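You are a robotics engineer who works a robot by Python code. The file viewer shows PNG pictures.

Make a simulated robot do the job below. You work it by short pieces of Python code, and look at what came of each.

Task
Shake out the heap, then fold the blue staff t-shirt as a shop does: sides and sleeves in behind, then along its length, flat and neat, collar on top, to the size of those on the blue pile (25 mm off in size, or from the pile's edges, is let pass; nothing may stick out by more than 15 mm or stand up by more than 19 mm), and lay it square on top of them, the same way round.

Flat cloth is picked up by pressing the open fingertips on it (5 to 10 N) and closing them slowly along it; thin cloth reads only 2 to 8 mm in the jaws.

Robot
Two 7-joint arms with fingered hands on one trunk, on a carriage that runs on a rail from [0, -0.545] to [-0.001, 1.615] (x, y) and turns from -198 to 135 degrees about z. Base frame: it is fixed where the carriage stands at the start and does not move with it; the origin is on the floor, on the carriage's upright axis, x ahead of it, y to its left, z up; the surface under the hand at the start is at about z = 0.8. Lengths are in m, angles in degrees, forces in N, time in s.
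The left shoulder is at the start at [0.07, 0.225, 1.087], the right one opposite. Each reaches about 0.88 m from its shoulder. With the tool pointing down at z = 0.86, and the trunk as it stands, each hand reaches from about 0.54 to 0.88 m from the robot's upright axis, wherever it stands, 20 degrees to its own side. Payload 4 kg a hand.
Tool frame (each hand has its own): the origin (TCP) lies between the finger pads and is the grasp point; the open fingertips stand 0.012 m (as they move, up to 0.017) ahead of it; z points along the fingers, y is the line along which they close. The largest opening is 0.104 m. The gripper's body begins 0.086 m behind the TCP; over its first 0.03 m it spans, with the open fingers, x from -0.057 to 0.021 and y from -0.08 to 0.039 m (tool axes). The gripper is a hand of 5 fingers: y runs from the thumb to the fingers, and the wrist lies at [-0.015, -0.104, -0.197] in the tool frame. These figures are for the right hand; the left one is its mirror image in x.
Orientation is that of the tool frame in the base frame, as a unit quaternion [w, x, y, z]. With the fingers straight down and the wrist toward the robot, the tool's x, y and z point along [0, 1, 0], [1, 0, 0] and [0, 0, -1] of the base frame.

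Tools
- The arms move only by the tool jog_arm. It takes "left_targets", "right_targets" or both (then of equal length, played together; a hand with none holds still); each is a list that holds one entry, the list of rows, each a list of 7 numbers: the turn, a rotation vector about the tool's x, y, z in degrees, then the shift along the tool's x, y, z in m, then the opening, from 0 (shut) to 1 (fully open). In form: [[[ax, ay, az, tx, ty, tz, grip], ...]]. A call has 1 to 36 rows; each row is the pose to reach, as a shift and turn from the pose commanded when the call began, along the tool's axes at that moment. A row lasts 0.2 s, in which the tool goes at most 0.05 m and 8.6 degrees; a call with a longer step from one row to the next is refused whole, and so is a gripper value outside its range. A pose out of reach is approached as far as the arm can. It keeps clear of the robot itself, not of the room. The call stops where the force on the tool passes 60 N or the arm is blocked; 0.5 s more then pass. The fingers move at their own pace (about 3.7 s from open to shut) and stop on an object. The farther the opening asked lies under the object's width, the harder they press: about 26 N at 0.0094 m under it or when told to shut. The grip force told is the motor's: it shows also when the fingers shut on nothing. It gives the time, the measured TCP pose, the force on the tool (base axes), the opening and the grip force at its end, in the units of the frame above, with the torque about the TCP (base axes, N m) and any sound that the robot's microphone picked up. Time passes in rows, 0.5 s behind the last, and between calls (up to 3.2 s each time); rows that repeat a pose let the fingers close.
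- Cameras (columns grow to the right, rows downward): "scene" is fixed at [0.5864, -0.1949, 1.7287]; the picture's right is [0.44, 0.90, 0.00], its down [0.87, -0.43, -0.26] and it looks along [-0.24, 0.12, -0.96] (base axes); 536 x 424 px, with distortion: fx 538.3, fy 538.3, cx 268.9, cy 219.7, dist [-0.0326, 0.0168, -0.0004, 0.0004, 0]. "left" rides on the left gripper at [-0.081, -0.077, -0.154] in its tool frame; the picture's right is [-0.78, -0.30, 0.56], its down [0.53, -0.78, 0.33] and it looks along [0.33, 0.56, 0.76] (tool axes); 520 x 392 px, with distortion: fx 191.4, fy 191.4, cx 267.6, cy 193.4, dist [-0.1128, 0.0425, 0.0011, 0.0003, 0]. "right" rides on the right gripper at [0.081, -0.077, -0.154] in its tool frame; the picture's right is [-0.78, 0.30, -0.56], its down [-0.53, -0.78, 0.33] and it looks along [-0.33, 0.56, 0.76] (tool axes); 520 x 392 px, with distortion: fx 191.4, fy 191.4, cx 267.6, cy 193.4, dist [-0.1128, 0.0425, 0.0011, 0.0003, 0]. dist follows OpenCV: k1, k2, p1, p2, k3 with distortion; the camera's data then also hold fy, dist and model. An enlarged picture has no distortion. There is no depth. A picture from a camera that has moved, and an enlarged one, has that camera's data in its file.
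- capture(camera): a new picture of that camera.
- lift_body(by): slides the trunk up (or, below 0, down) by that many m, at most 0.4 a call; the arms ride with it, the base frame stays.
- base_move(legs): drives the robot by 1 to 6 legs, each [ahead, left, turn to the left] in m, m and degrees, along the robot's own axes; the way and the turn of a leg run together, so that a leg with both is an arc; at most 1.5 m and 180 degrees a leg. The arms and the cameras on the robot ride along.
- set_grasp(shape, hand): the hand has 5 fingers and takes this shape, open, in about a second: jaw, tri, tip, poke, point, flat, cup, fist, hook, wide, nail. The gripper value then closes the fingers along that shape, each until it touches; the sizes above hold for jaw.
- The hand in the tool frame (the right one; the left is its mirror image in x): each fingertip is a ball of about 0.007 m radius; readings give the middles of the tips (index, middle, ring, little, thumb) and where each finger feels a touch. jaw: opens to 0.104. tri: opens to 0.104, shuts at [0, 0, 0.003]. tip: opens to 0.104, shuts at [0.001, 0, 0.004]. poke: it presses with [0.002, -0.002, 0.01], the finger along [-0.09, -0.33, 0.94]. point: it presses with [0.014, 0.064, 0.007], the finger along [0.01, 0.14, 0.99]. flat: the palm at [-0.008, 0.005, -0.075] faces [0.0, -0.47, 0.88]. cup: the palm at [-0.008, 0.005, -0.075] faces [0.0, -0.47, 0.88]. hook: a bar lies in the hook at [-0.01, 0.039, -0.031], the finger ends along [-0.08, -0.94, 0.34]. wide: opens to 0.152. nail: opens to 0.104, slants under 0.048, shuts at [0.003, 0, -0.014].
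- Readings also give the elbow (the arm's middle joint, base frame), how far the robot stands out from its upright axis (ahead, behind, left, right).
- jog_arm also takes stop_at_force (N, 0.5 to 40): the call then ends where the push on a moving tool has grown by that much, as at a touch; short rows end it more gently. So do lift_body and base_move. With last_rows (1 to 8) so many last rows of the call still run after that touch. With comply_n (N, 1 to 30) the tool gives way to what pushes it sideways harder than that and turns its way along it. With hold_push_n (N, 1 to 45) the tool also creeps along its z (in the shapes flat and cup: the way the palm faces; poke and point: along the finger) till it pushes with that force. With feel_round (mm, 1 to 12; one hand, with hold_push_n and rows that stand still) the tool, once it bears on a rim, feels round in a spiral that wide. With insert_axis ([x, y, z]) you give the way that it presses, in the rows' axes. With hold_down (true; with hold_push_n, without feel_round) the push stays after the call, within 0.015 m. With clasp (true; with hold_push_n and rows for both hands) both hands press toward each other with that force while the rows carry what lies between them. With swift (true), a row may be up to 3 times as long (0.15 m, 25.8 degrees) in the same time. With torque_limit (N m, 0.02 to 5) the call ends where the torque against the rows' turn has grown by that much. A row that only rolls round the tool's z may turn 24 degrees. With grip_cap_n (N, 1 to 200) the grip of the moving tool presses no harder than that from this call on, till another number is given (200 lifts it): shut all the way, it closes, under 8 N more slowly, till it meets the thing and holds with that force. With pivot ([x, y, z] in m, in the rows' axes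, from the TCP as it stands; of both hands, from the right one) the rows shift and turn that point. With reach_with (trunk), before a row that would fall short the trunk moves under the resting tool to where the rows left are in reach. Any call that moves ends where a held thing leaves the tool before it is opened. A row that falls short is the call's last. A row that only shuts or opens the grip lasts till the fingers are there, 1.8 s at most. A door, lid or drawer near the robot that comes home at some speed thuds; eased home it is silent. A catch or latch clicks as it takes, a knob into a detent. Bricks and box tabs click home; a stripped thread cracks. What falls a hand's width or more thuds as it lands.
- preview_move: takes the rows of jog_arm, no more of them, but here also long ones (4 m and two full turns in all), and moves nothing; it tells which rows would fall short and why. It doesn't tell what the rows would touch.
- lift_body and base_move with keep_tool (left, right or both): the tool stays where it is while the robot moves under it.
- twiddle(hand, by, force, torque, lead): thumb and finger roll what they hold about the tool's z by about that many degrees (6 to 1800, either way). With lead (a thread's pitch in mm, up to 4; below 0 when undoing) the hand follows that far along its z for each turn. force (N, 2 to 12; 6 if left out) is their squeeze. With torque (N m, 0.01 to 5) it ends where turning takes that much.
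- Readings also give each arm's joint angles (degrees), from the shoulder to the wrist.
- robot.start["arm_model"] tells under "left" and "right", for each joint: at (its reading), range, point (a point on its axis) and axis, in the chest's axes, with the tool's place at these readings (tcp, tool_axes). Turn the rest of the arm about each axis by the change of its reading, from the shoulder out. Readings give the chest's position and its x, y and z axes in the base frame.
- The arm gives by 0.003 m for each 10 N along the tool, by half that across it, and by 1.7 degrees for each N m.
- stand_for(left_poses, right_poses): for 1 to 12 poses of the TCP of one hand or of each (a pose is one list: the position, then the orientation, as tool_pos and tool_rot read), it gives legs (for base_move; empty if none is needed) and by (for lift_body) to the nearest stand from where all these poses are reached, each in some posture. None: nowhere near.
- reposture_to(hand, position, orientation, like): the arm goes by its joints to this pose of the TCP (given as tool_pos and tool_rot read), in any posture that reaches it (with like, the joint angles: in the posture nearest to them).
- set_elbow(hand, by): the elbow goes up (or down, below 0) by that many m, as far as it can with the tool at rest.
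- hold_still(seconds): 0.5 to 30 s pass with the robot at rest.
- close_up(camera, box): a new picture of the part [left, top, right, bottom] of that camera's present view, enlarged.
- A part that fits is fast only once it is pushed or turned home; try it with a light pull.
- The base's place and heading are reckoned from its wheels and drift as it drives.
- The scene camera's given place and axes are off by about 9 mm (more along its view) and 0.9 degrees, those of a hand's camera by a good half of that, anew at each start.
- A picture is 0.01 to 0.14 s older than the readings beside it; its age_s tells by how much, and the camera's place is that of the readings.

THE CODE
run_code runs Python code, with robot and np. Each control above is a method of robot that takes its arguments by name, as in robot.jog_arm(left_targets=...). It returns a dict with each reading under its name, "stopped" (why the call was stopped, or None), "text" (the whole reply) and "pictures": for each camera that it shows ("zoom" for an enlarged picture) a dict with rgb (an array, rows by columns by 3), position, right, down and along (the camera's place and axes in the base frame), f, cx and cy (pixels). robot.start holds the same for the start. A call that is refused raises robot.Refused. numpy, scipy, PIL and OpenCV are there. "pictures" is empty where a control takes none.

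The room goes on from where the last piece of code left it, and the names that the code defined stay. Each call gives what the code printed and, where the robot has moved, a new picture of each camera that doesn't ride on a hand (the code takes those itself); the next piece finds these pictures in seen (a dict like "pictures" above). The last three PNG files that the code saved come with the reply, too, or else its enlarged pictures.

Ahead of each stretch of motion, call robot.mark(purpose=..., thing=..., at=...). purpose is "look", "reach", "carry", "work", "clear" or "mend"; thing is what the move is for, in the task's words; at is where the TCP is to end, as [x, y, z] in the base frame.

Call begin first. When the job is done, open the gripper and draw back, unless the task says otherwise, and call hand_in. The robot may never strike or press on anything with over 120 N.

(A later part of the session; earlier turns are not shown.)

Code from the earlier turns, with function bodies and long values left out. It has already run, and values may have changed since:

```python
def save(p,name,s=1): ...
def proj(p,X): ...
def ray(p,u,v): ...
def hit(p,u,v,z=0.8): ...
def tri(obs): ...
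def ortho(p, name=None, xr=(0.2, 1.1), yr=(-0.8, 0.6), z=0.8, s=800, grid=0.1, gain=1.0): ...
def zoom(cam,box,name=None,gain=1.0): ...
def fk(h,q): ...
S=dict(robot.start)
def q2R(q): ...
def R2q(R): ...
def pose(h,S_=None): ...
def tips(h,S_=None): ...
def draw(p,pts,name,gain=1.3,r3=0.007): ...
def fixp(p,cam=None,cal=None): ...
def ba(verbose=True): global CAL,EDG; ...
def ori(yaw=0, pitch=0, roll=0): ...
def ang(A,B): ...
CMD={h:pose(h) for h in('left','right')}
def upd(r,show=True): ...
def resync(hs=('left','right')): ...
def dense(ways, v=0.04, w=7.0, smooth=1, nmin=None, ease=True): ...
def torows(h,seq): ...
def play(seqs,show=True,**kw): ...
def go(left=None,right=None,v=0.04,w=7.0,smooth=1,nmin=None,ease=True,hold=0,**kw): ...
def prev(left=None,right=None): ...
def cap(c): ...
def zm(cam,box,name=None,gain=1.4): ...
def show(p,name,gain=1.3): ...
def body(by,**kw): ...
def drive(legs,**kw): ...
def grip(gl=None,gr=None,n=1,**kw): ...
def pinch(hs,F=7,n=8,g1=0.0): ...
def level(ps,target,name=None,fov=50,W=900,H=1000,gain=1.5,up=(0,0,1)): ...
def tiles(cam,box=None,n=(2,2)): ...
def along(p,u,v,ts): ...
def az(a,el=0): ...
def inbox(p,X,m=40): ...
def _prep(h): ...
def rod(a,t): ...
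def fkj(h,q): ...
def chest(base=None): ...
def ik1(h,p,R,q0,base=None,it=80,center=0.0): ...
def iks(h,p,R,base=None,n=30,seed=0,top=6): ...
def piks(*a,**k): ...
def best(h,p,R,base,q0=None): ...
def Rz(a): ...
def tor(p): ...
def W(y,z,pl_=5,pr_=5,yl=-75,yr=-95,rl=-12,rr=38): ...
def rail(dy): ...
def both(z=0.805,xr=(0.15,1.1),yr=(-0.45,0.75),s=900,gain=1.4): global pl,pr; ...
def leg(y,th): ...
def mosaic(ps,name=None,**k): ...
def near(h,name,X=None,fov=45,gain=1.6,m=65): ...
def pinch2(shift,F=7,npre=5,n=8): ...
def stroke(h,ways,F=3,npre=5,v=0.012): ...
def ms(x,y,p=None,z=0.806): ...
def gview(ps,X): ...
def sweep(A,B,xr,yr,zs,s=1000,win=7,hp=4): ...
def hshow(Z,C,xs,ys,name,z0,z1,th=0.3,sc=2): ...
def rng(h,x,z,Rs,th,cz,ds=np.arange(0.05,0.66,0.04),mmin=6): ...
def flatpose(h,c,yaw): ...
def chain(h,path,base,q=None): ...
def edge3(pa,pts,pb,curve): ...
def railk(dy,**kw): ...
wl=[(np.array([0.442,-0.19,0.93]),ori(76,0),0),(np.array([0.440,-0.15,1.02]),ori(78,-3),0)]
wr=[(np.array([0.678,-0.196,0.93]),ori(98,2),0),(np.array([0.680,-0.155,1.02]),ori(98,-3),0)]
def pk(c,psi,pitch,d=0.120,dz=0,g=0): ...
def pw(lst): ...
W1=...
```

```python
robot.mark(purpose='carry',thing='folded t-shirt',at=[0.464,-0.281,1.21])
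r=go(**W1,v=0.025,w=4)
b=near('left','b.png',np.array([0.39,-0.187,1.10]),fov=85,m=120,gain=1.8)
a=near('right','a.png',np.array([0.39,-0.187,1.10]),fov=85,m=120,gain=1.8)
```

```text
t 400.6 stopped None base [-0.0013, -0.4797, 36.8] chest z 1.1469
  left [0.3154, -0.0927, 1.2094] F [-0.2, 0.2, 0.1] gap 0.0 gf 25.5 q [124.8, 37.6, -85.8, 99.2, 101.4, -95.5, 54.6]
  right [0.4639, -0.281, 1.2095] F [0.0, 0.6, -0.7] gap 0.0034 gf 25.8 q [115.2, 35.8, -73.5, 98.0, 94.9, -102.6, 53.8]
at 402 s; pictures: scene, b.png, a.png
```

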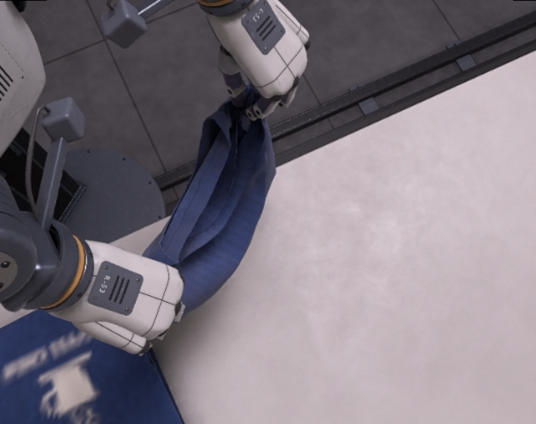

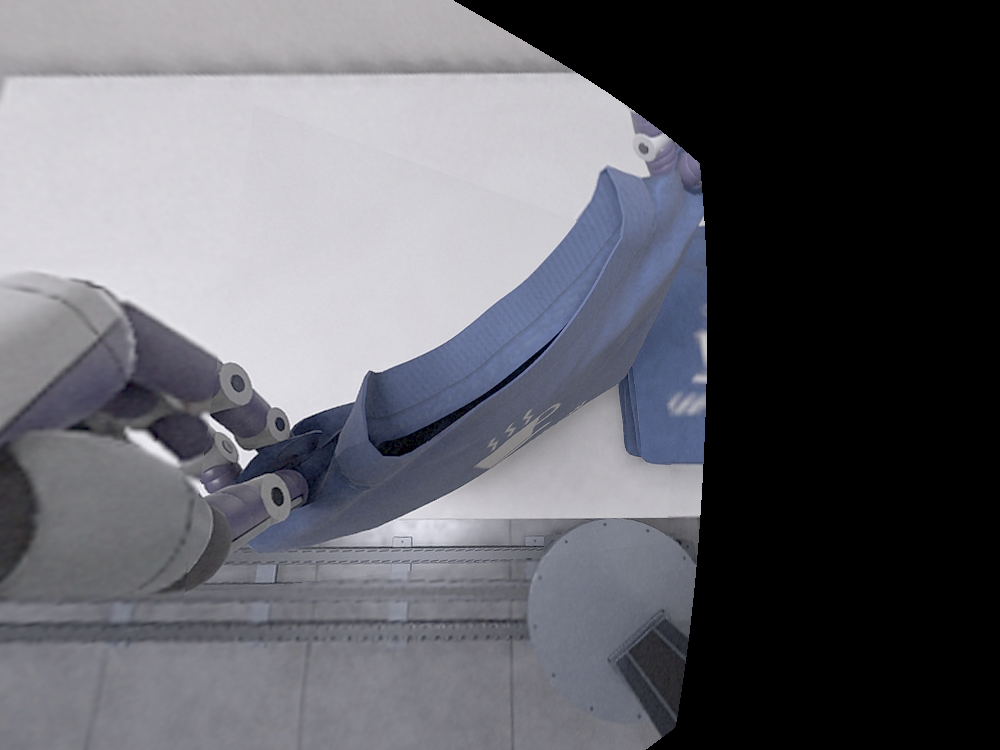

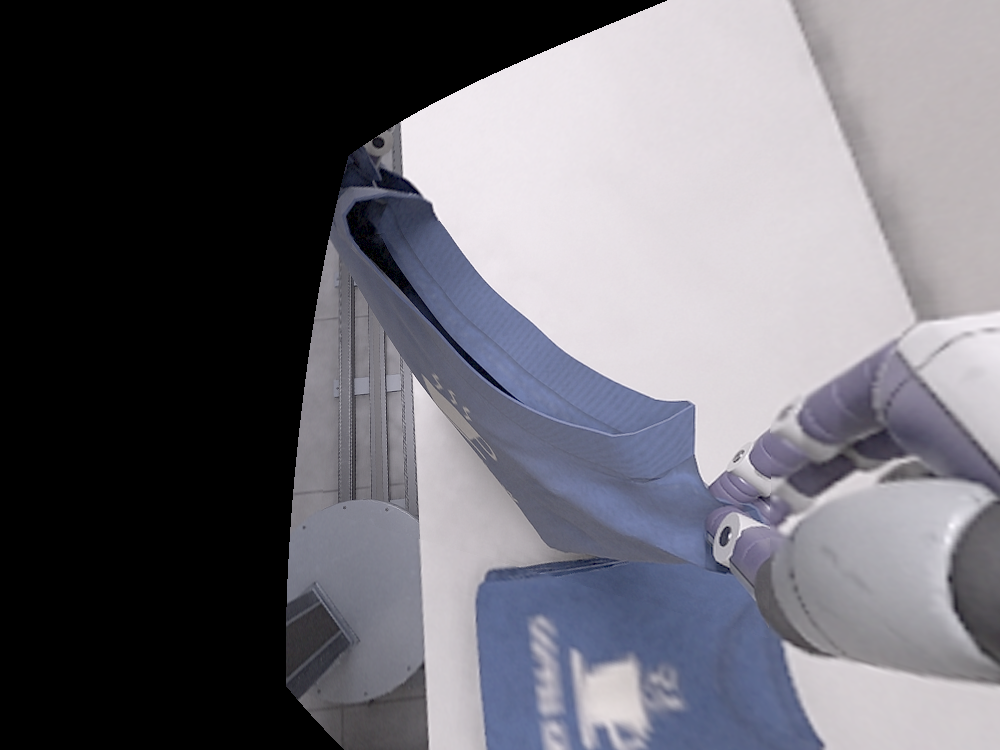

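```python
ps=cap('scene'); X=np.array([0.38,-0.17,1.15]); c=zm('scene',[120,50,330,330]); c2=level([ps,c],X,'c.png',fov=30,W=1000,H=1000,up=(1,0,0),gain=2)
b=near('left','b.png',np.array(CMD['left'][0])+[0.01,-0.01,-0.01],fov=35,m=55,gain=2.4)
print(S['left_fingertips'],S['right_fingertips'])
```

```text
[[-0.0101, 0.0111, 0.0047], [0.0117, 0.0061, 0.0041], [0.0275, 0.0019, 0.0002], [0.0422, 0.0048, -0.0119], [-0.0094, -0.0038, 0.0015]] [[0.0017, 0.0108, 0.0034], [-0.0113, 0.0081, 0.0032], [-0.0278, 0.0033, 0.001], [-0.043, 0.005, -0.0117], [-0.001, -0.0015, -0.0001]]
at 402 s; pictures: c.png, b.png
```

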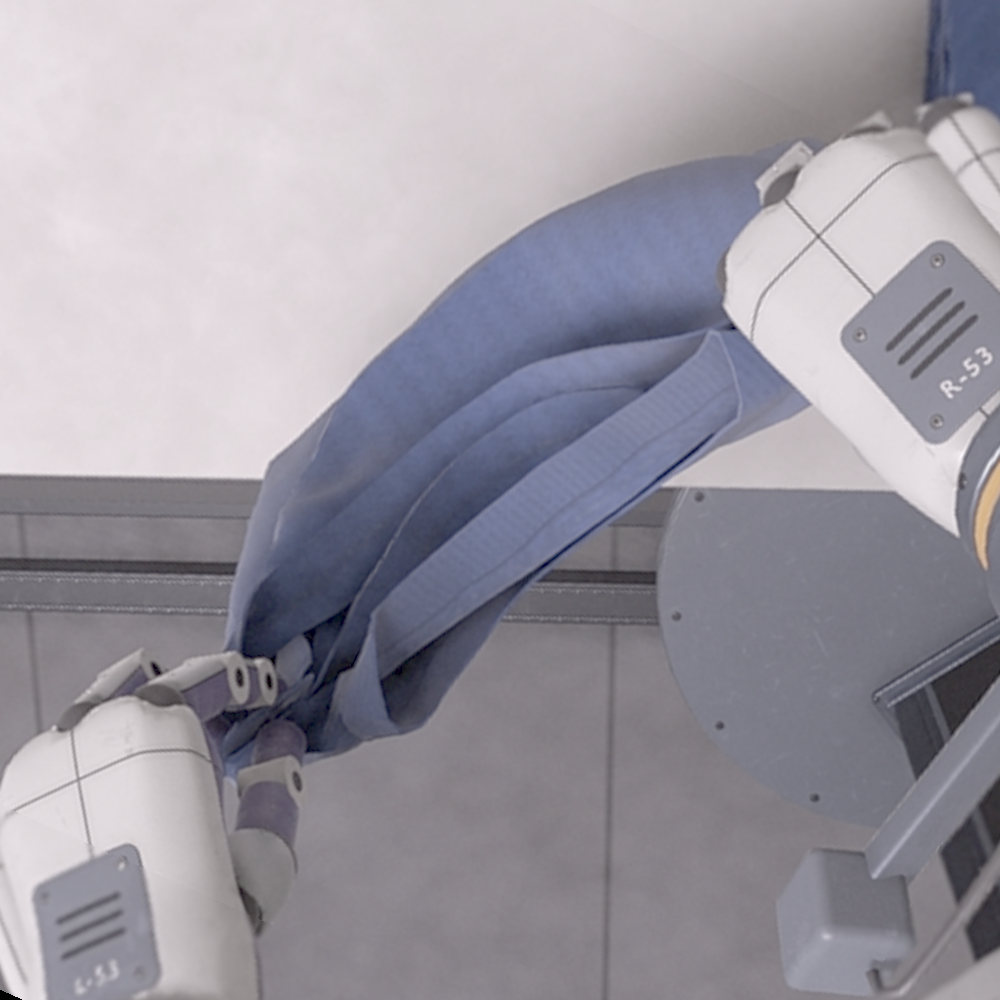

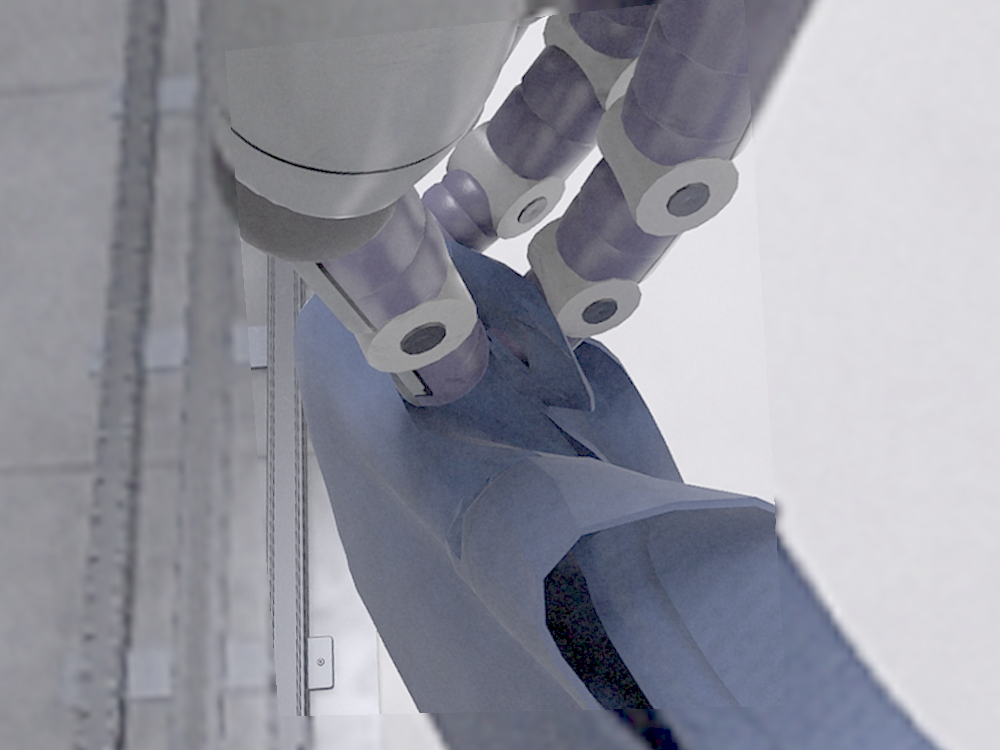

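```python
robot.mark(purpose='carry',thing='folded t-shirt',at=[0.49,-0.61,1.21])
r=leg(-0.494,0.5)
r=robot.hold_still(seconds=1.0); upd(r)
pl=cap('left'); pr=cap('right'); show(pl,'l.png',1.6); show(pr,'r.png',1.6)
```

```text
t 404.6 stopped None base [-0.0015, -0.496, 0.4] chest z 1.1468
  left [0.4827, -0.3687, 1.2096] F [0.0, 0.3, -0.1] gap 0.0 gf 26.0 q [124.8, 37.5, -85.8, 99.2, 101.4, -95.6, 54.6]
  right [0.4911, -0.6083, 1.2095] F [0.3, 0.6, -1.1] gap 0.0034 gf 26.2 q [115.1, 35.7, -73.4, 98.0, 94.9, -102.6, 53.8]
t 405.7 stopped None base [-0.0015, -0.4961, 0.3] chest z 1.1468
  left [0.4832, -0.3695, 1.2094] F [0.2, 0.4, -0.2] gap 0.0 gf 25.8 q [124.8, 37.5, -85.8, 99.2, 101.4, -95.5, 54.6]
  right [0.4914, -0.6091, 1.2093] F [-0.1, 0.6, -1.2] gap 0.0034 gf 26.2 q [115.1, 35.7, -73.4, 98.0, 94.9, -102.6, 53.8]
at 406 s; pictures: scene, l.png, r.png
```

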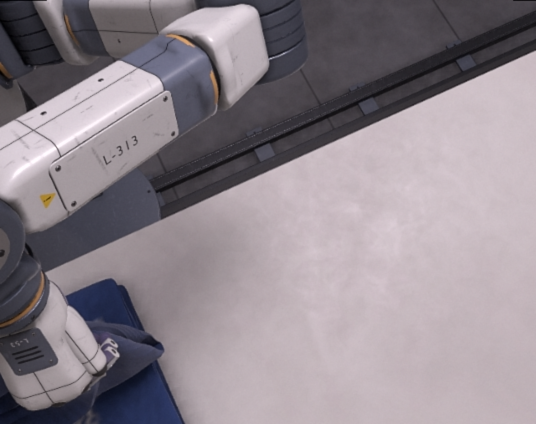

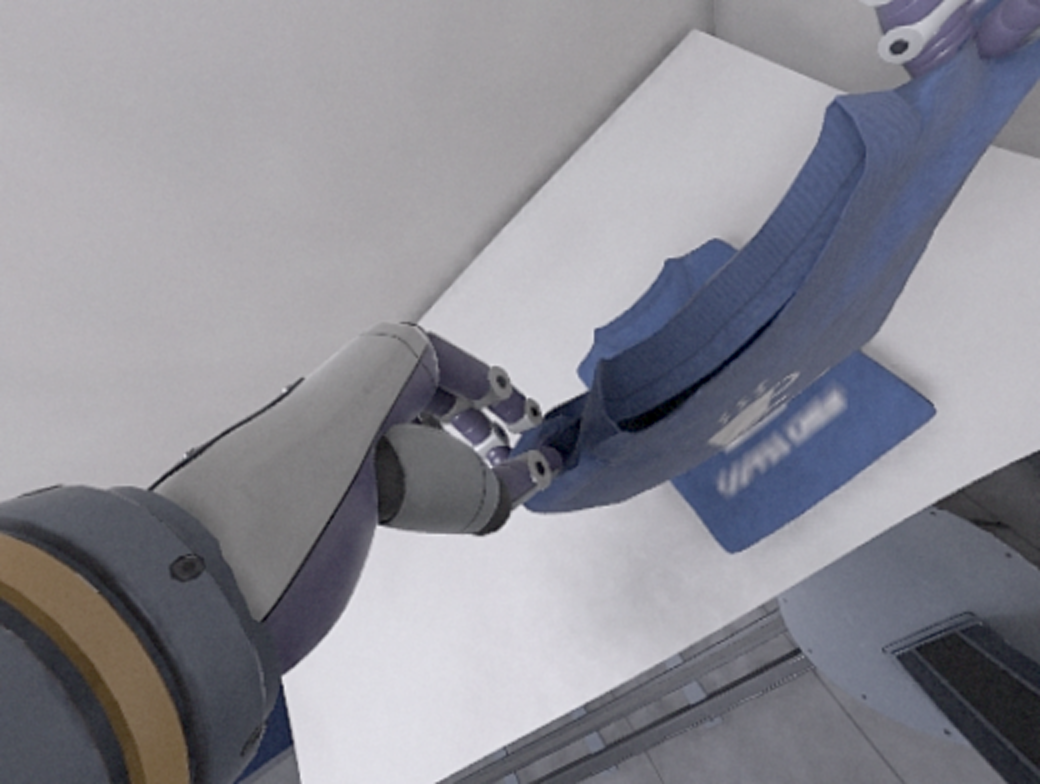

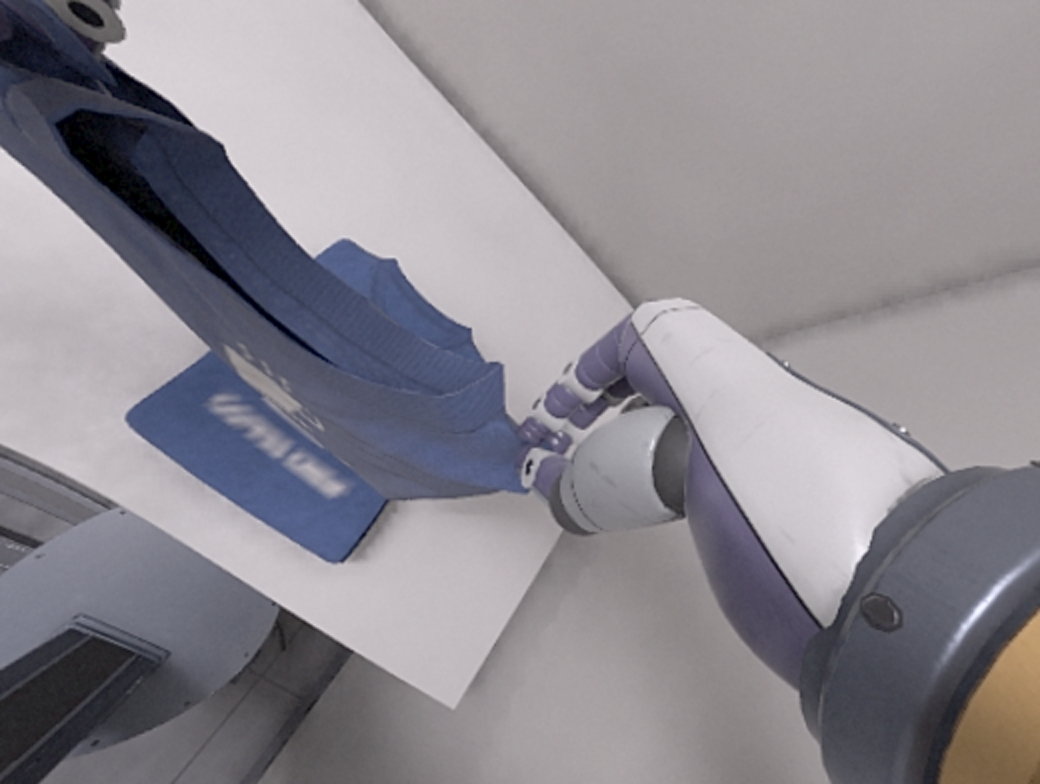

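```python
BL=tiles('left',[270,100,490,300],(2,2)); BR=tiles('right',[50,100,270,300],(2,2))
KP2=dict(xr=(0.28,0.76),yr=(-0.72,-0.28),z=0.845,s=2000)
mosaic(BL,'l.png',**KP2); mosaic(BR,'r.png',**KP2)
ps=cap('scene'); X=np.array([0.48,-0.36,0.92]); c=zm('scene',[40,260,200,424]); c2=level([ps,c],X,'c.png',fov=20,W=900,H=900,up=(1,0,0),gain=2)
```

```text
at 406 s; pictures: l.png, r.png, c.png
```

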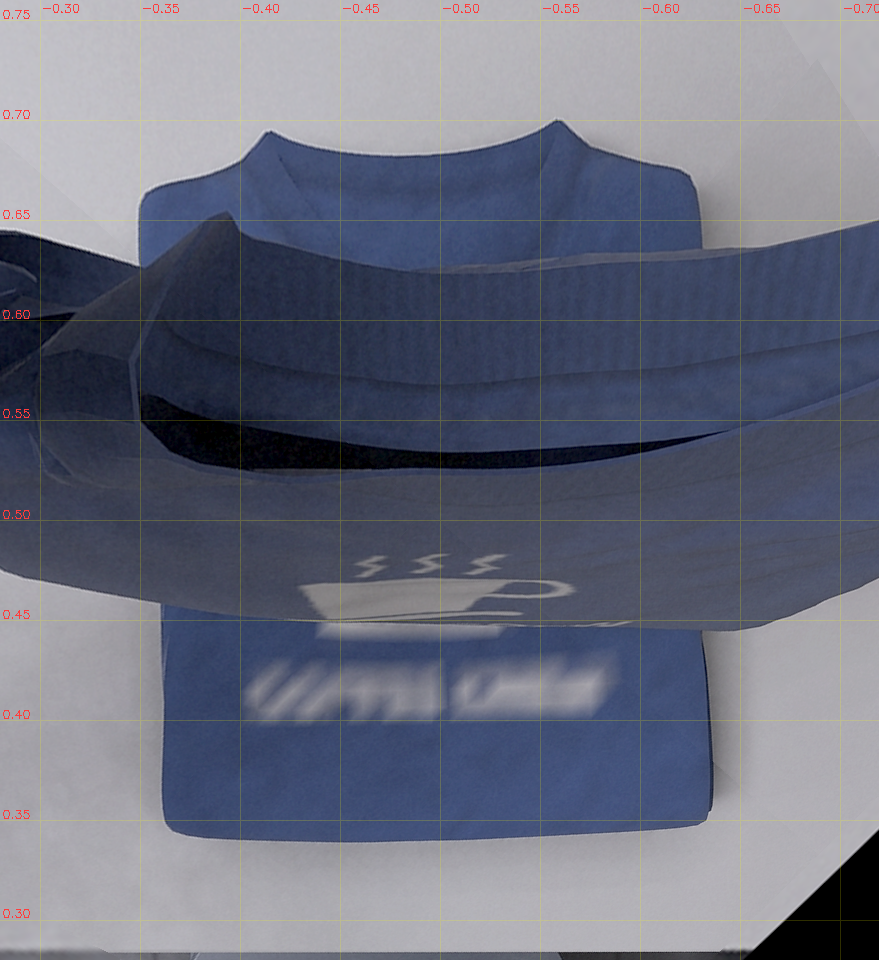

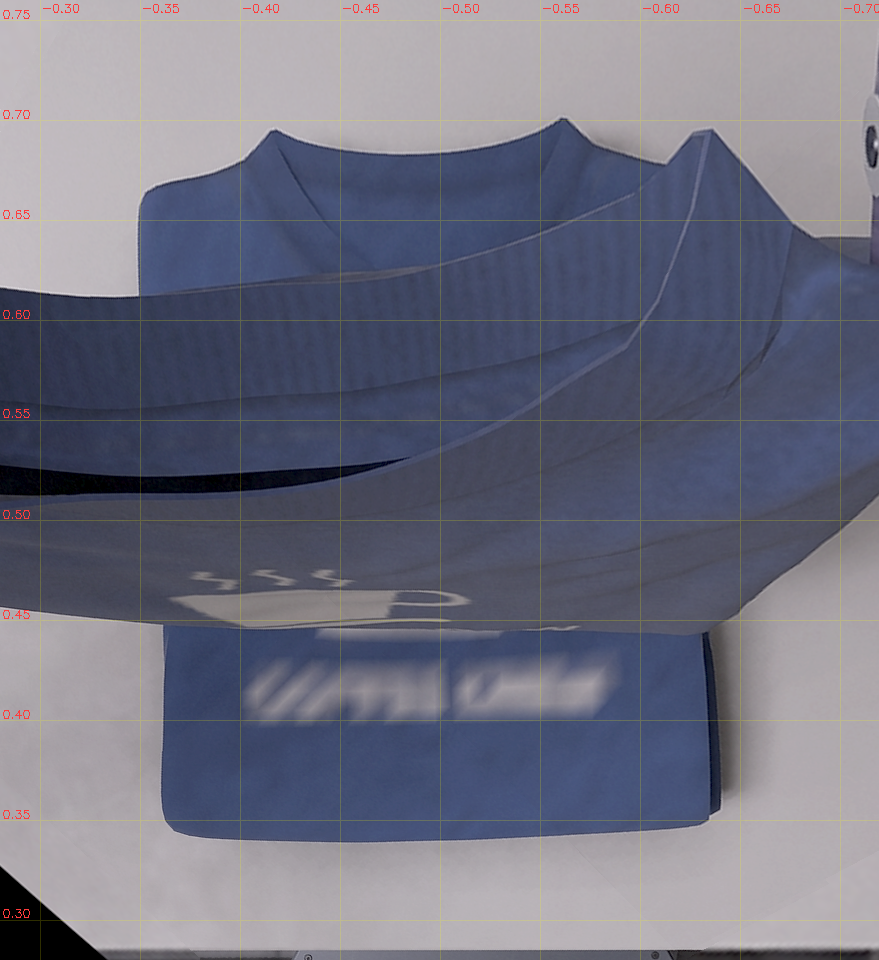

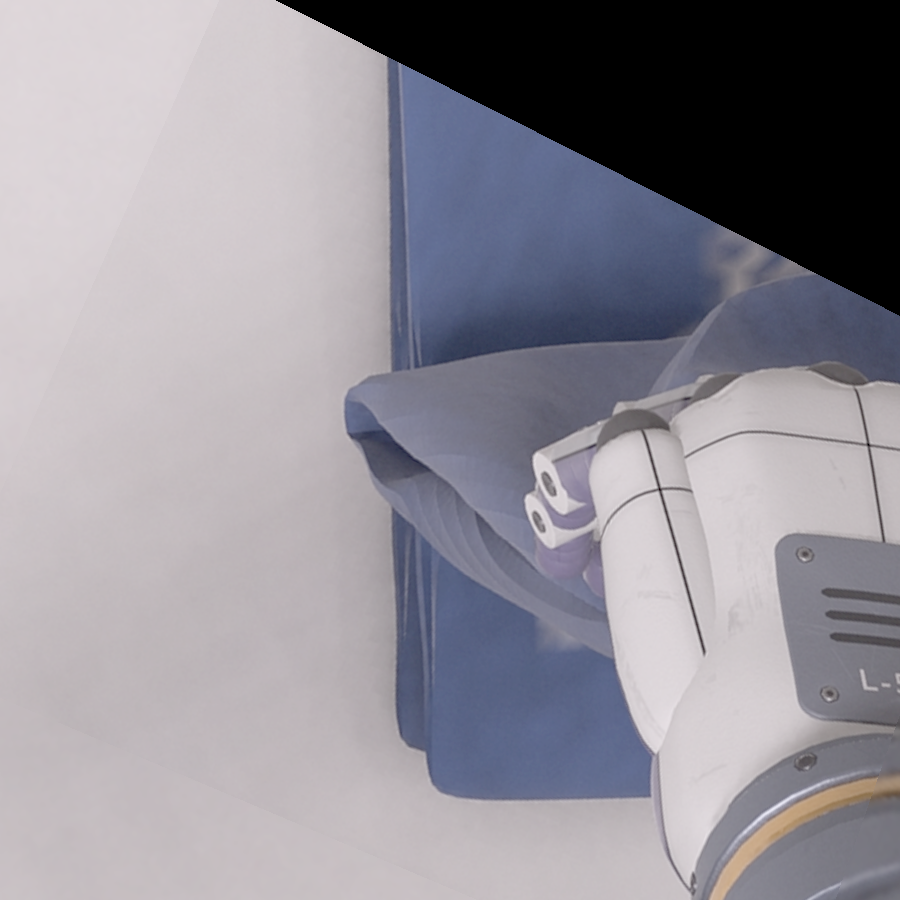

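```python
for z in (0.90,0.915,0.93): print(z,hit(c2,346,410,z).round(4),hit(c2,400,370,z).round(4),hit(c2,370,475,z).round(4))
for u,v in [(440,795),(428,750)]: print('pile',hit(c2,u,v,0.845).round(4))
for z in (0.915,0.95): print('rc',hit(pr,388/2,499/2,z).round(4),hit(pl,880/2,332/2,z).round(4))
print(tri([(pr,388/2,499/2),(pl,880/2,332/2)]))
print('tips',tri([(pl,603/2,358/2),(pr,222/2,145/2)]),tri([(pl,838/2,98/2),(pr,498/2,364/2)]))
```

```text
0.9 [ 0.4919 -0.3279  0.9   ] [ 0.5052 -0.3465  0.9   ] [ 0.4695 -0.3361  0.9   ]
0.915 [ 0.4936 -0.3258  0.915 ] [ 0.5066 -0.344   0.915 ] [ 0.4716 -0.3337  0.915 ]
0.93 [ 0.4952 -0.3236  0.93  ] [ 0.508  -0.3415  0.93  ] [ 0.4736 -0.3314  0.93  ]
pile [ 0.3421 -0.3704  0.845 ]
pile [ 0.3593 -0.3659  0.845 ]
rc [ 0.4433 -0.6201  0.915 ] [ 0.4432 -0.6323  0.915 ]
rc [ 0.4429 -0.6142  0.95  ] [ 0.4422 -0.6183  0.95  ]
(array([ 0.44227059, -0.61143254,  0.96689684]), [np.float64(0.0004985818718761849), np.float64(0.000498581871876078)])
tips (array([ 0.4995816 , -0.43130838,  1.20914403]), [np.float64(0.00014096119969136552), np.float64(0.00014096119969122994)]) (array([ 0.51101377, -0.56800739,  1.21850096]), [np.float64(0.00023054934592764135), np.float64(0.00023054934592758674)])
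at 406 s; pictures: none, as the robot has not moved
```

```python
W2=pw([((0.42,-0.498,1.205),1.8,-14,0.121,-0.004),((0.355,-0.504,1.19),1.6,-16,0.122,-0.007)])
prev(**W2)
robot.mark(purpose='carry',thing='folded t-shirt',at=[0.358,-0.626,1.197])
r=go(**W2,v=0.015,hold=3)
ps=cap('scene'); X=np.array([0.37,-0.38,0.90]); c=zm('scene',[20,240,180,400]); c2=level([ps,c],X,'c.png',fov=20,W=900,H=900,up=(1,0,0),gain=2)
BL=tiles('left',[270,100,490,330],(2,2)); BR=tiles('right',[50,100,270,330],(2,2))
mosaic(BL,'l.png',**KP2); mosaic(BR,'r.png',**KP2)
```

```text
every row is in reach
left fingertips at the last pose, as now bent (base frame): [[0.359, -0.395, 1.175], [0.357, -0.371, 1.179], [0.358, -0.356, 1.182], [0.366, -0.341, 1.193], [0.346, -0.392, 1.183]]
right fingertips at the last pose, as now bent (base frame): [[0.368, -0.623, 1.19], [0.367, -0.636, 1.192], [0.367, -0.654, 1.195], [0.374, -0.668, 1.207], [0.357, -0.629, 1.198]]
  off left [0.0645 0.0083 0.0177] 2.6
  off right [0.0652 0.0264 0.0091] 1.7
t 408.5 stopped stopped in row 8 (right hand): the arm was blocked (forearm on something outside); the commanded pose is now the measured one base [-0.0015, -0.4959, 0.4] chest z 1.1474
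  left [0.4161, -0.3737, 1.2007] F [0.1, 0.6, -0.2] gap 0.0 gf 25.8 q [126.3, 40.5, -82.7, 110.4, 106.5, -97.3, 63.5]
  right [0.4236, -0.5996, 1.2061] F [0.3, 0.3, -0.8] gap 0.0034 gf 26.4 q [119.6, 38.1, -74.6, 107.9, 103.4, -103.4, 62.5]
at 410 s; hardest press of base, trunk or arm so far: 58 N; pictures: scene, c.png, l.png, r.png
```

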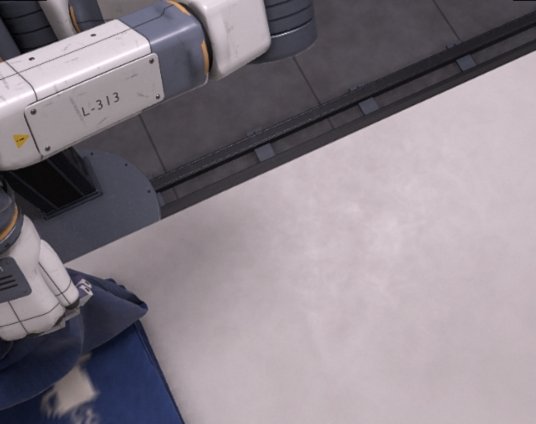

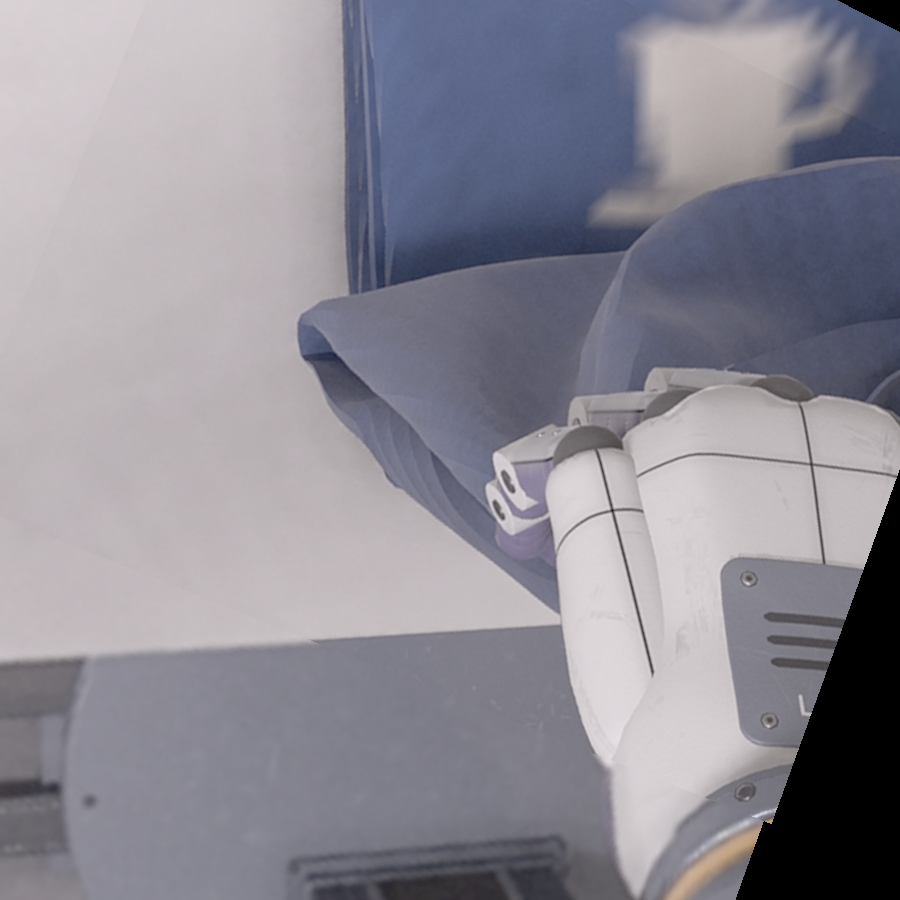

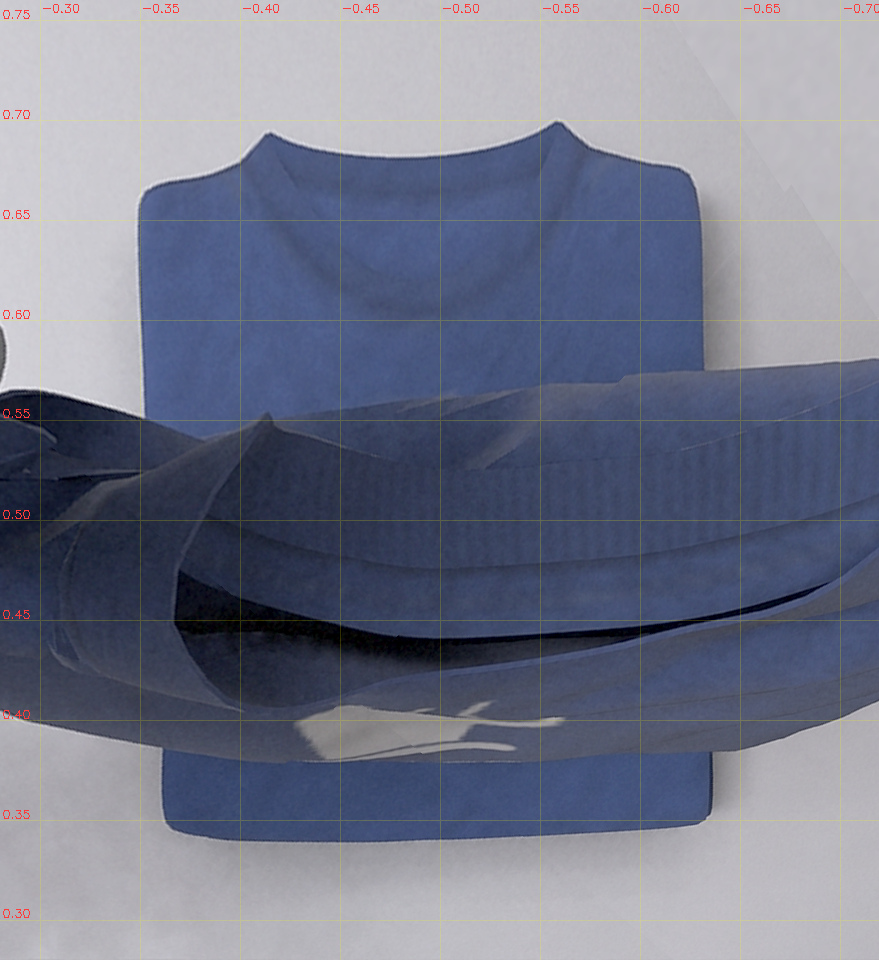

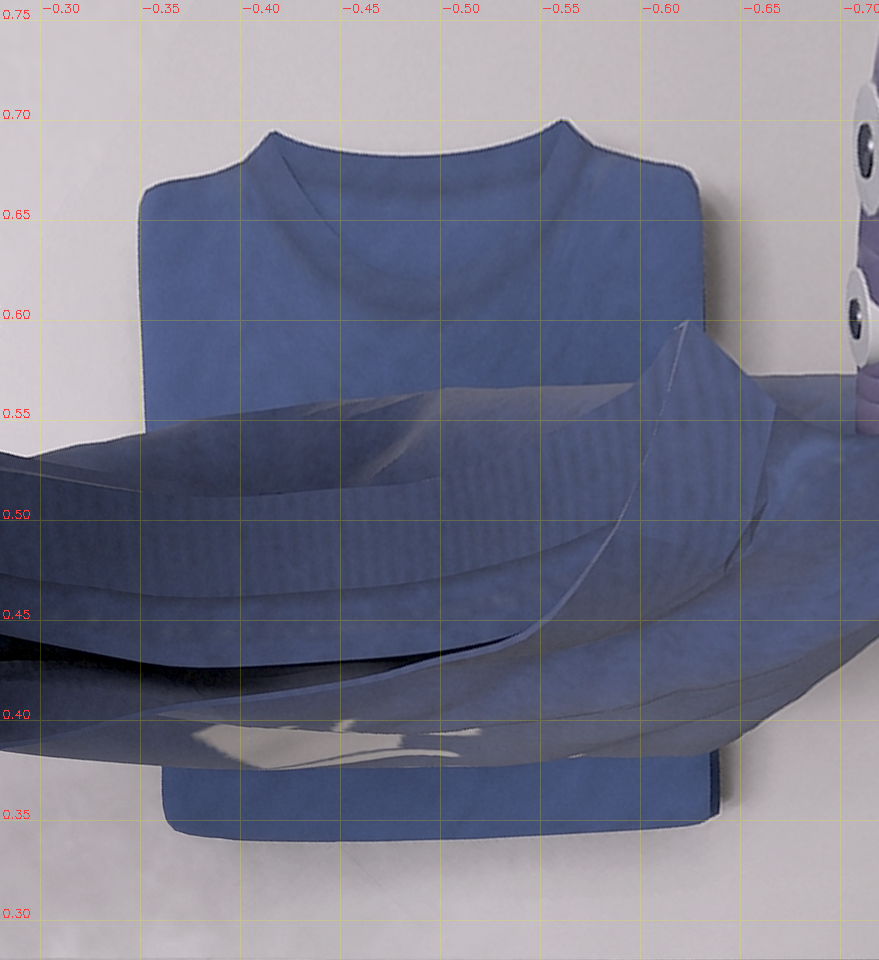

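```python
print(r['text'])
pl=cap('left'); pr=cap('right'); show(pl,'l.png',1.6); show(pr,'r.png',1.6)
```

```text
clock: 408.5
left_tool_pos: [0.4161, -0.3737, 1.2007]
left_tool_rot: [-0.087, 0.756, 0.644, -0.079]
left_force: [0.1, 0.6, -0.2]
left_torque: [-0.09, 0.02, -0.01]
left_finger_gap: 0.0
left_grasp_force: 25.8
left_shape: jaw
left_fingertips: [[-0.0101, 0.0111, 0.0047], [0.0116, 0.0055, 0.0039], [0.0275, 0.0019, 0.0002], [0.0419, 0.0041, -0.0122], [-0.01, -0.0039, 0.0013]]
left_joint angles: [126.3, 40.5, -82.7, 110.4, 106.5, -97.3, 63.5]
left_elbow: [0.284, -0.061, 1.31]
right_tool_pos: [0.4236, -0.5996, 1.2061]
right_tool_rot: [-0.077, 0.629, 0.767, -0.1]
right_force: [0.3, 0.3, -0.8]
right_torque: [-0.01, 0.05, 0.0]
right_finger_gap: 0.0034
right_grasp_force: 26.4
right_shape: jaw
right_fingertips: [[0.0017, 0.0108, 0.0034], [-0.0113, 0.0081, 0.0032], [-0.0278, 0.0033, 0.001], [-0.043, 0.005, -0.0117], [-0.0017, -0.002, 0.0008]]
right_joint angles: [119.6, 38.1, -74.6, 107.9, 103.4, -103.4, 62.5]
right_elbow: [0.314, -0.911, 1.29]
left joints allow a turn about the tool's z of: [140.0, -110.0]
right joints allow a turn about the tool's z of: [110.0, -130.0]
the right forearm leant on something, up to 62 N
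trunk travel left (down, up): [-0.642, 0.298]
robot x, y, heading: [-0.0015, -0.4959, 0.4]
stands out: [0.49, 0.23, 2.33, 0.49]
chest position: [-0.0014, -0.4911, 1.1474]
chest axes: [[1.0, 0.0079, 0.0015], [-0.0079, 1.0, -0.0028], [-0.0015, 0.0028, 1.0]]
hardest press of base, trunk or arm so far: 58 N
stops so far: 1
stopped in row 8 (right hand): the arm was blocked (forearm on something outside); the commanded pose is now the measured one
at 410 s; hardest press of base, trunk or arm so far: 58 N; pictures: l.png, r.png
```

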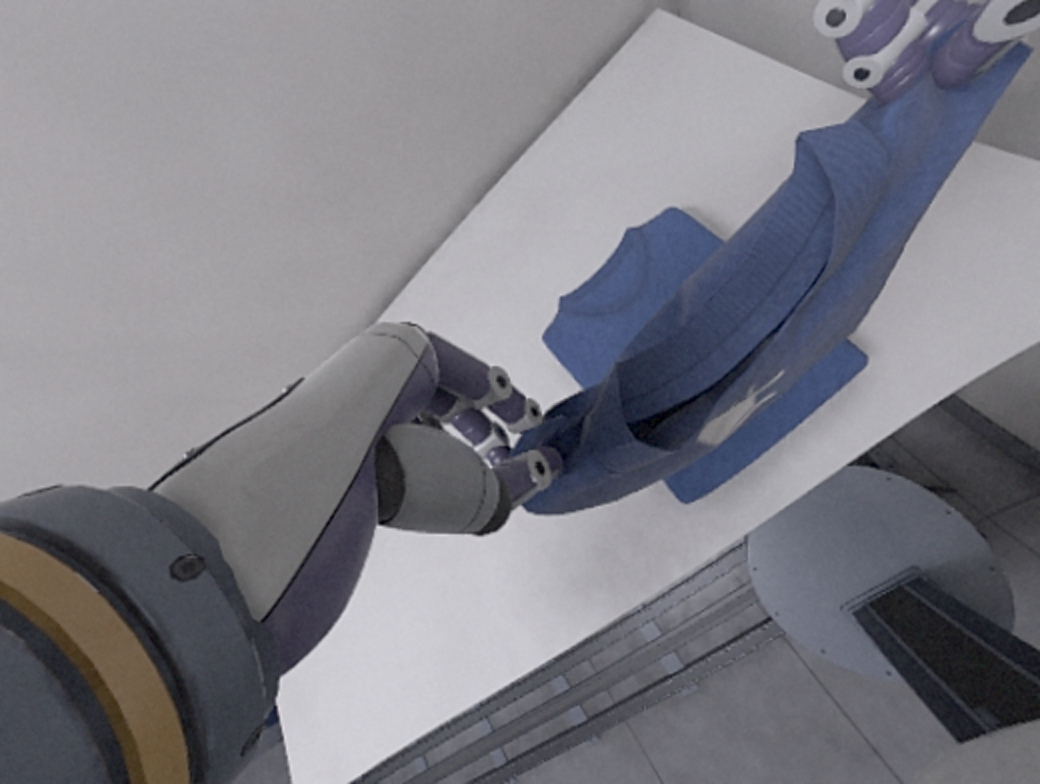

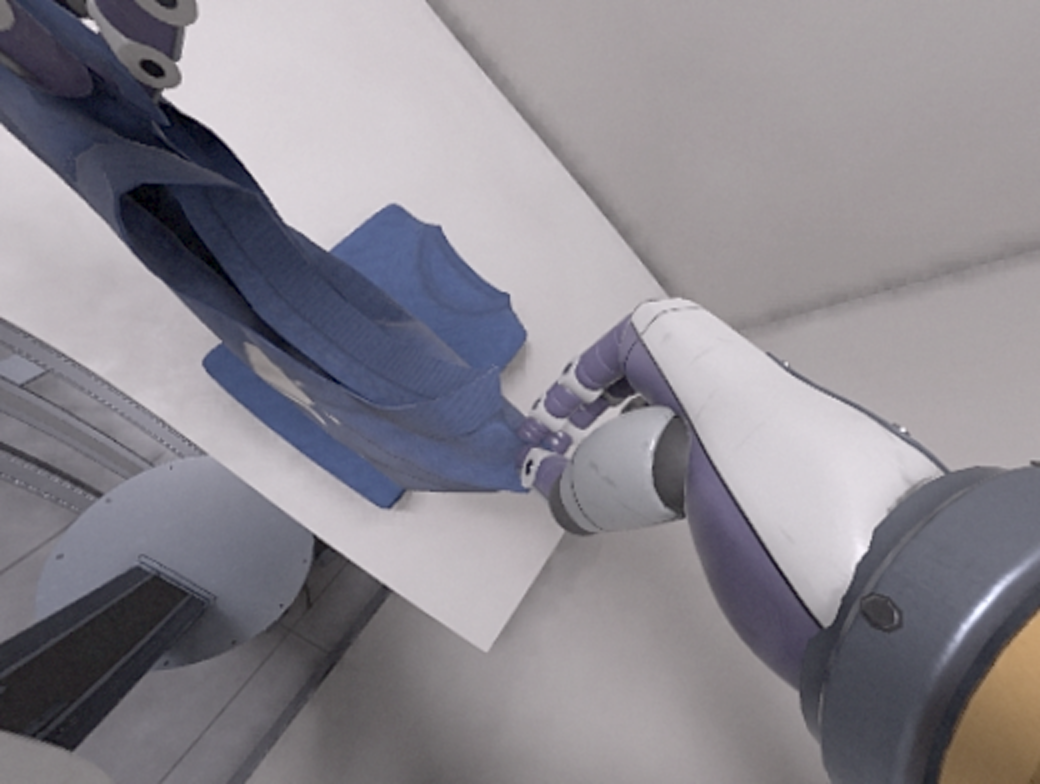

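```python
def lay_path():
    return [((0.42,-0.495,1.203),1.8,-14),((0.355,-0.504,1.19),1.6,-16),((0.355,-0.504,1.15),1.6,-16),((0.44,-0.502,1.08),1.6,-18),((0.52,-0.50,1.005),1.8,-20),((0.585,-0.497,0.94),2,-23),((0.65,-0.495,0.885),2.5,-25)]
def simul(base,steps=4,center=0.0):
    out={}
    for i,h in enumerate(('left','right')):
        q=np.array(S[h+'_joint angles']); b0=(S['robot x, y, heading'][1],S['robot x, y, heading'][2],S['chest position'][2]); p0,R0=pose(h)
        for t in np.linspace(0,1,6)[1:]:
            q,e,mg,el=ik1(h,p0,R0,q,tuple(np.array(b0)*(1-t)+np.array(base)*t),it=30,center=center)
        res=[]
        for c,psi,pt in lay_path():
            p,R,_=pk(c,psi,pt,0.122)[i]; q,e,mg,el=ik1(h,p,R,q,base,it=40,center=center); res.append((round(float(mg)) if e<1e-3 else -1,el[1]))
        out[h]=res
    return out
for cz in (1.147,1.3):
  for by in (-0.496,-0.42,-0.36,-0.30):
    for th in (-15,0,15,25):
        o=simul((by,th,cz),center=0.1)
        print(cz,by,th,'L',[m for m,_ in o['left']],'R',[m for m,_ in o['right']],'elbow y',min(round(float(y),3) for _,y in o['right']))
```

```text
1.147 -0.496 -15 L [10, 10, 10, 15, 26, 34, 39] R [25, 24, 28, 33, 37, 31, 14] elbow y -0.947
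1.147 -0.496 0 L [20, 19, 18, 26, 34, 37, 39] R [20, 19, 19, 27, 34, 37, 39] elbow y -0.958
1.147 -0.496 15 L [25, 25, 28, 33, 36, 32, 18] R [11, 9, 10, 16, 28, 35, 39] elbow y -0.952
1.147 -0.496 25 L [27, 27, 30, 34, 26, 16, -1] R [2, 0, 3, 10, 21, 33, 39] elbow y -0.942
1.147 -0.42 -15 L [15, 16, 15, 20, 30, 35, 38] R [24, 23, 26, 32, 36, 38, 24] elbow y -0.922
1.147 -0.42 0 L [22, 22, 24, 30, 35, 37, 36] R [17, 15, 17, 25, 33, 37, 39] elbow y -0.933
1.147 -0.42 15 L [26, 26, 29, 33, 29, 22, 6] R [5, 1, 5, 15, 27, 34, 39] elbow y -0.922
1.147 -0.42 25 L [26, 28, 29, 23, 16, 5, -1] R [-1, -1, -1, 9, 21, 33, 39] elbow y -0.906
1.147 -0.36 -15 L [18, 18, 21, 25, 32, 35, 38] R [23, 21, 24, 31, 36, 38, 29] elbow y -0.89
1.147 -0.36 0 L [23, 23, 27, 31, 35, 36, 27] R [15, 11, 14, 24, 33, 37, 39] elbow y -0.899
1.147 -0.36 15 L [26, 26, 29, 25, 20, 12, -1] R [1, -1, 0, 14, 27, 34, 39] elbow y -0.883
1.147 -0.36 25 L [17, 19, 19, 14, 7, -1, -1] R [-1, -1, 2, 14, 24, 34, 36] elbow y -0.871
1.147 -0.3 -15 L [20, 20, 24, 28, 33, 35, 38] R [21, 19, 22, 30, 35, 37, 29] elbow y -0.849
1.147 -0.3 0 L [23, 24, 27, 31, 30, 26, 16] R [12, 7, 11, 22, 32, 37, 39] elbow y -0.855
1.147 -0.3 15 L [17, 18, 19, 15, 10, 1, -1] R [-1, -1, -1, 16, 27, 33, 37] elbow y -0.836
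1.147 -0.3 25 L [7, 10, 10, 4, -1, -1, -1] R [-1, 13, 15, 19, 28, 40, 38] elbow y -0.806
1.3 -0.496 -15 L [6, -1, -1, 7, 26, 46, 51] R [30, 18, 16, 33, 40, 29, -1] elbow y -0.961
1.3 -0.496 0 L [17, 6, 4, 19, 39, 46, 42] R [18, 7, 4, 20, 40, 47, 39] elbow y -0.969
1.3 -0.496 15 L [28, 18, 15, 32, 40, 30, 4] R [7, -1, -1, 8, 27, 47, 51] elbow y -0.971
1.3 -0.496 25 L [37, 25, 23, 34, 26, 13, -1] R [1, -1, -1, 2, 20, 40, 53] elbow y -0.972
1.3 -0.42 -15 L [10, 2, -1, 12, 30, 45, 49] R [28, 16, 14, 31, 45, 38, -1] elbow y -0.941
1.3 -0.42 0 L [22, 13, 11, 25, 42, 43, 31] R [16, 5, 2, 19, 39, 47, 48] elbow y -0.952
1.3 -0.42 15 L [34, 24, 22, 34, 29, 20, -1] R [6, -1, -1, 8, 27, 47, 52] elbow y -0.949
1.3 -0.42 25 L [27, 28, 27, 23, 15, 2, -1] R [2, -1, -1, 2, 21, 40, 55] elbow y -0.934
1.3 -0.36 -15 L [16, 9, 7, 19, 36, 44, 49] R [29, 17, 15, 32, 45, 43, -1] elbow y -0.91
1.3 -0.36 0 L [28, 20, 18, 31, 40, 34, 21] R [17, 6, 4, 20, 40, 48, 50] elbow y -0.917
1.3 -0.36 15 L [28, 27, 26, 24, 20, 10, -1] R [9, -1, -1, 10, 29, 49, 53] elbow y -0.9
1.3 -0.36 25 L [17, 18, 17, 13, 6, -1, -1] R [5, -1, -1, 6, 23, 43, 59] elbow y -0.874
1.3 -0.3 -15 L [24, 18, 16, 27, 40, 44, 39] R [31, 20, 18, 35, 46, 48, -1] elbow y -0.867
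1.3 -0.3 0 L [33, 29, 27, 31, 30, 24, 4] R [20, 10, 8, 23, 42, 49, 47] elbow y -0.865
1.3 -0.3 15 L [18, 17, 16, 14, 10, -1, -1] R [13, 4, 2, 15, 32, 52, 55] elbow y -0.839
1.3 -0.3 25 L [8, 8, 7, 3, -1, -1, -1] R [11, 3, 0, 12, 28, 47, 61] elbow y -0.814
at 410 s; hardest press of base, trunk or arm so far: 58 N; pictures: none, as the robot has not moved
```

```python
for base in [(-0.27,-10,1.147),(-0.27,-14,1.147),(-0.26,-12,1.2)]:
    o=simul(base,center=0.1); print(base,[m for m,_ in o['left']],[m for m,_ in o['right']],[round(float(y),3) for _,y in o['right']])
q=np.array(S['right_joint angles']); p0,R0=pose('right'); b0=np.array((-0.496,0.4,1.147))
for t in np.linspace(0,1,9):
    q,e,mg,el=ik1('right',p0,R0,q,tuple(b0*(1-t)+np.array((-0.27,-12,1.147))*t),it=30); print(round(t,2),el.round(3),round(mg))
```

```text
(-0.27, -10, 1.147) [21, 22, 25, 30, 34, 36, 30] [18, 14, 18, 27, 34, 37, 39] [-0.803, -0.822, -0.829, -0.815, -0.788, -0.744, -0.666]
(-0.27, -14, 1.147) [20, 21, 24, 29, 33, 35, 37] [20, 17, 21, 29, 35, 37, 28] [-0.797, -0.819, -0.826, -0.811, -0.781, -0.732, -0.636]
(-0.26, -12, 1.2) [25, 26, 29, 33, 36, 38, 31] [23, 20, 24, 33, 39, 41, 28] [-0.805, -0.822, -0.827, -0.811, -0.78, -0.73, -0.631]
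0.0 [ 0.315 -0.909  1.292] 12
0.12 [ 0.297 -0.902  1.285] 12
0.25 [ 0.279 -0.892  1.278] 12
0.38 [ 0.26  -0.881  1.272] 12
0.5 [ 0.241 -0.867  1.265] 12
0.62 [ 0.222 -0.852  1.259] 12
0.75 [ 0.204 -0.835  1.254] 12
0.88 [ 0.187 -0.816  1.25 ] 12
1.0 [ 0.171 -0.794  1.246] 12
at 410 s; hardest press of base, trunk or arm so far: 58 N; pictures: none, as the robot has not moved
```

```python
def legk(y,th,**kw):
    x0,y0,t0=S['robot x, y, heading']; d=th-t0; s=np.sinc(np.radians(d)/2/np.pi)
    v=Rz(-(t0+d/2))@np.array([0,y-y0,0])/s
    return drive([[float(v[0]),float(v[1]),float(d)]],**kw)
robot.mark(purpose='mend',thing='room for the right elbow while holding the folded t-shirt',at=[0.424,-0.60,1.206])
r=legk(-0.27,-11,keep_tool='both')
print(S['right_elbow'],S['left_elbow'],S['stands out'],[l for l in r['text'].split('\n') if 'leant' in l or 'hardest' in l])
BL=tiles('left',[270,100,490,330],(2,2)); BR=tiles('right',[50,100,270,330],(2,2))
mosaic(BL,'l.png',**KP2); mosaic(BR,'r.png',**KP2)
ps=cap('scene'); X=np.array([0.40,-0.38,0.90]); c=zm('scene',[20,240,180,400]); c2=level([ps,c],X,'c.png',fov=20,W=900,H=900,up=(1,0,0),gain=2)
```

```text
t 415.2 stopped None base [0.0004, -0.2722, -10.9] chest z 1.148
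  left [0.4182, -0.3774, 1.2005] F [0.3, 0.5, 0.1] gap 0.0 gf 26.0 q [128.2, 15.7, -86.2, 96.0, 105.1, -96.7, 83.1]
  right [0.4252, -0.6033, 1.2046] F [0.1, 0.6, -0.8] gap 0.0034 gf 26.1 q [113.8, 52.9, -72.5, 98.4, 100.2, -103.3, 27.4]
[0.1709, -0.796, 1.242] [0.382, -0.039, 1.355] [0.55, 0.53, 2.09, 0.56] ['the right forearm leant on something, up to 12 N', 'hardest press of base, trunk or arm so far: 58 N']
at 417 s; hardest press of base, trunk or arm so far: 58 N; pictures: scene, l.png, r.png, c.png
```

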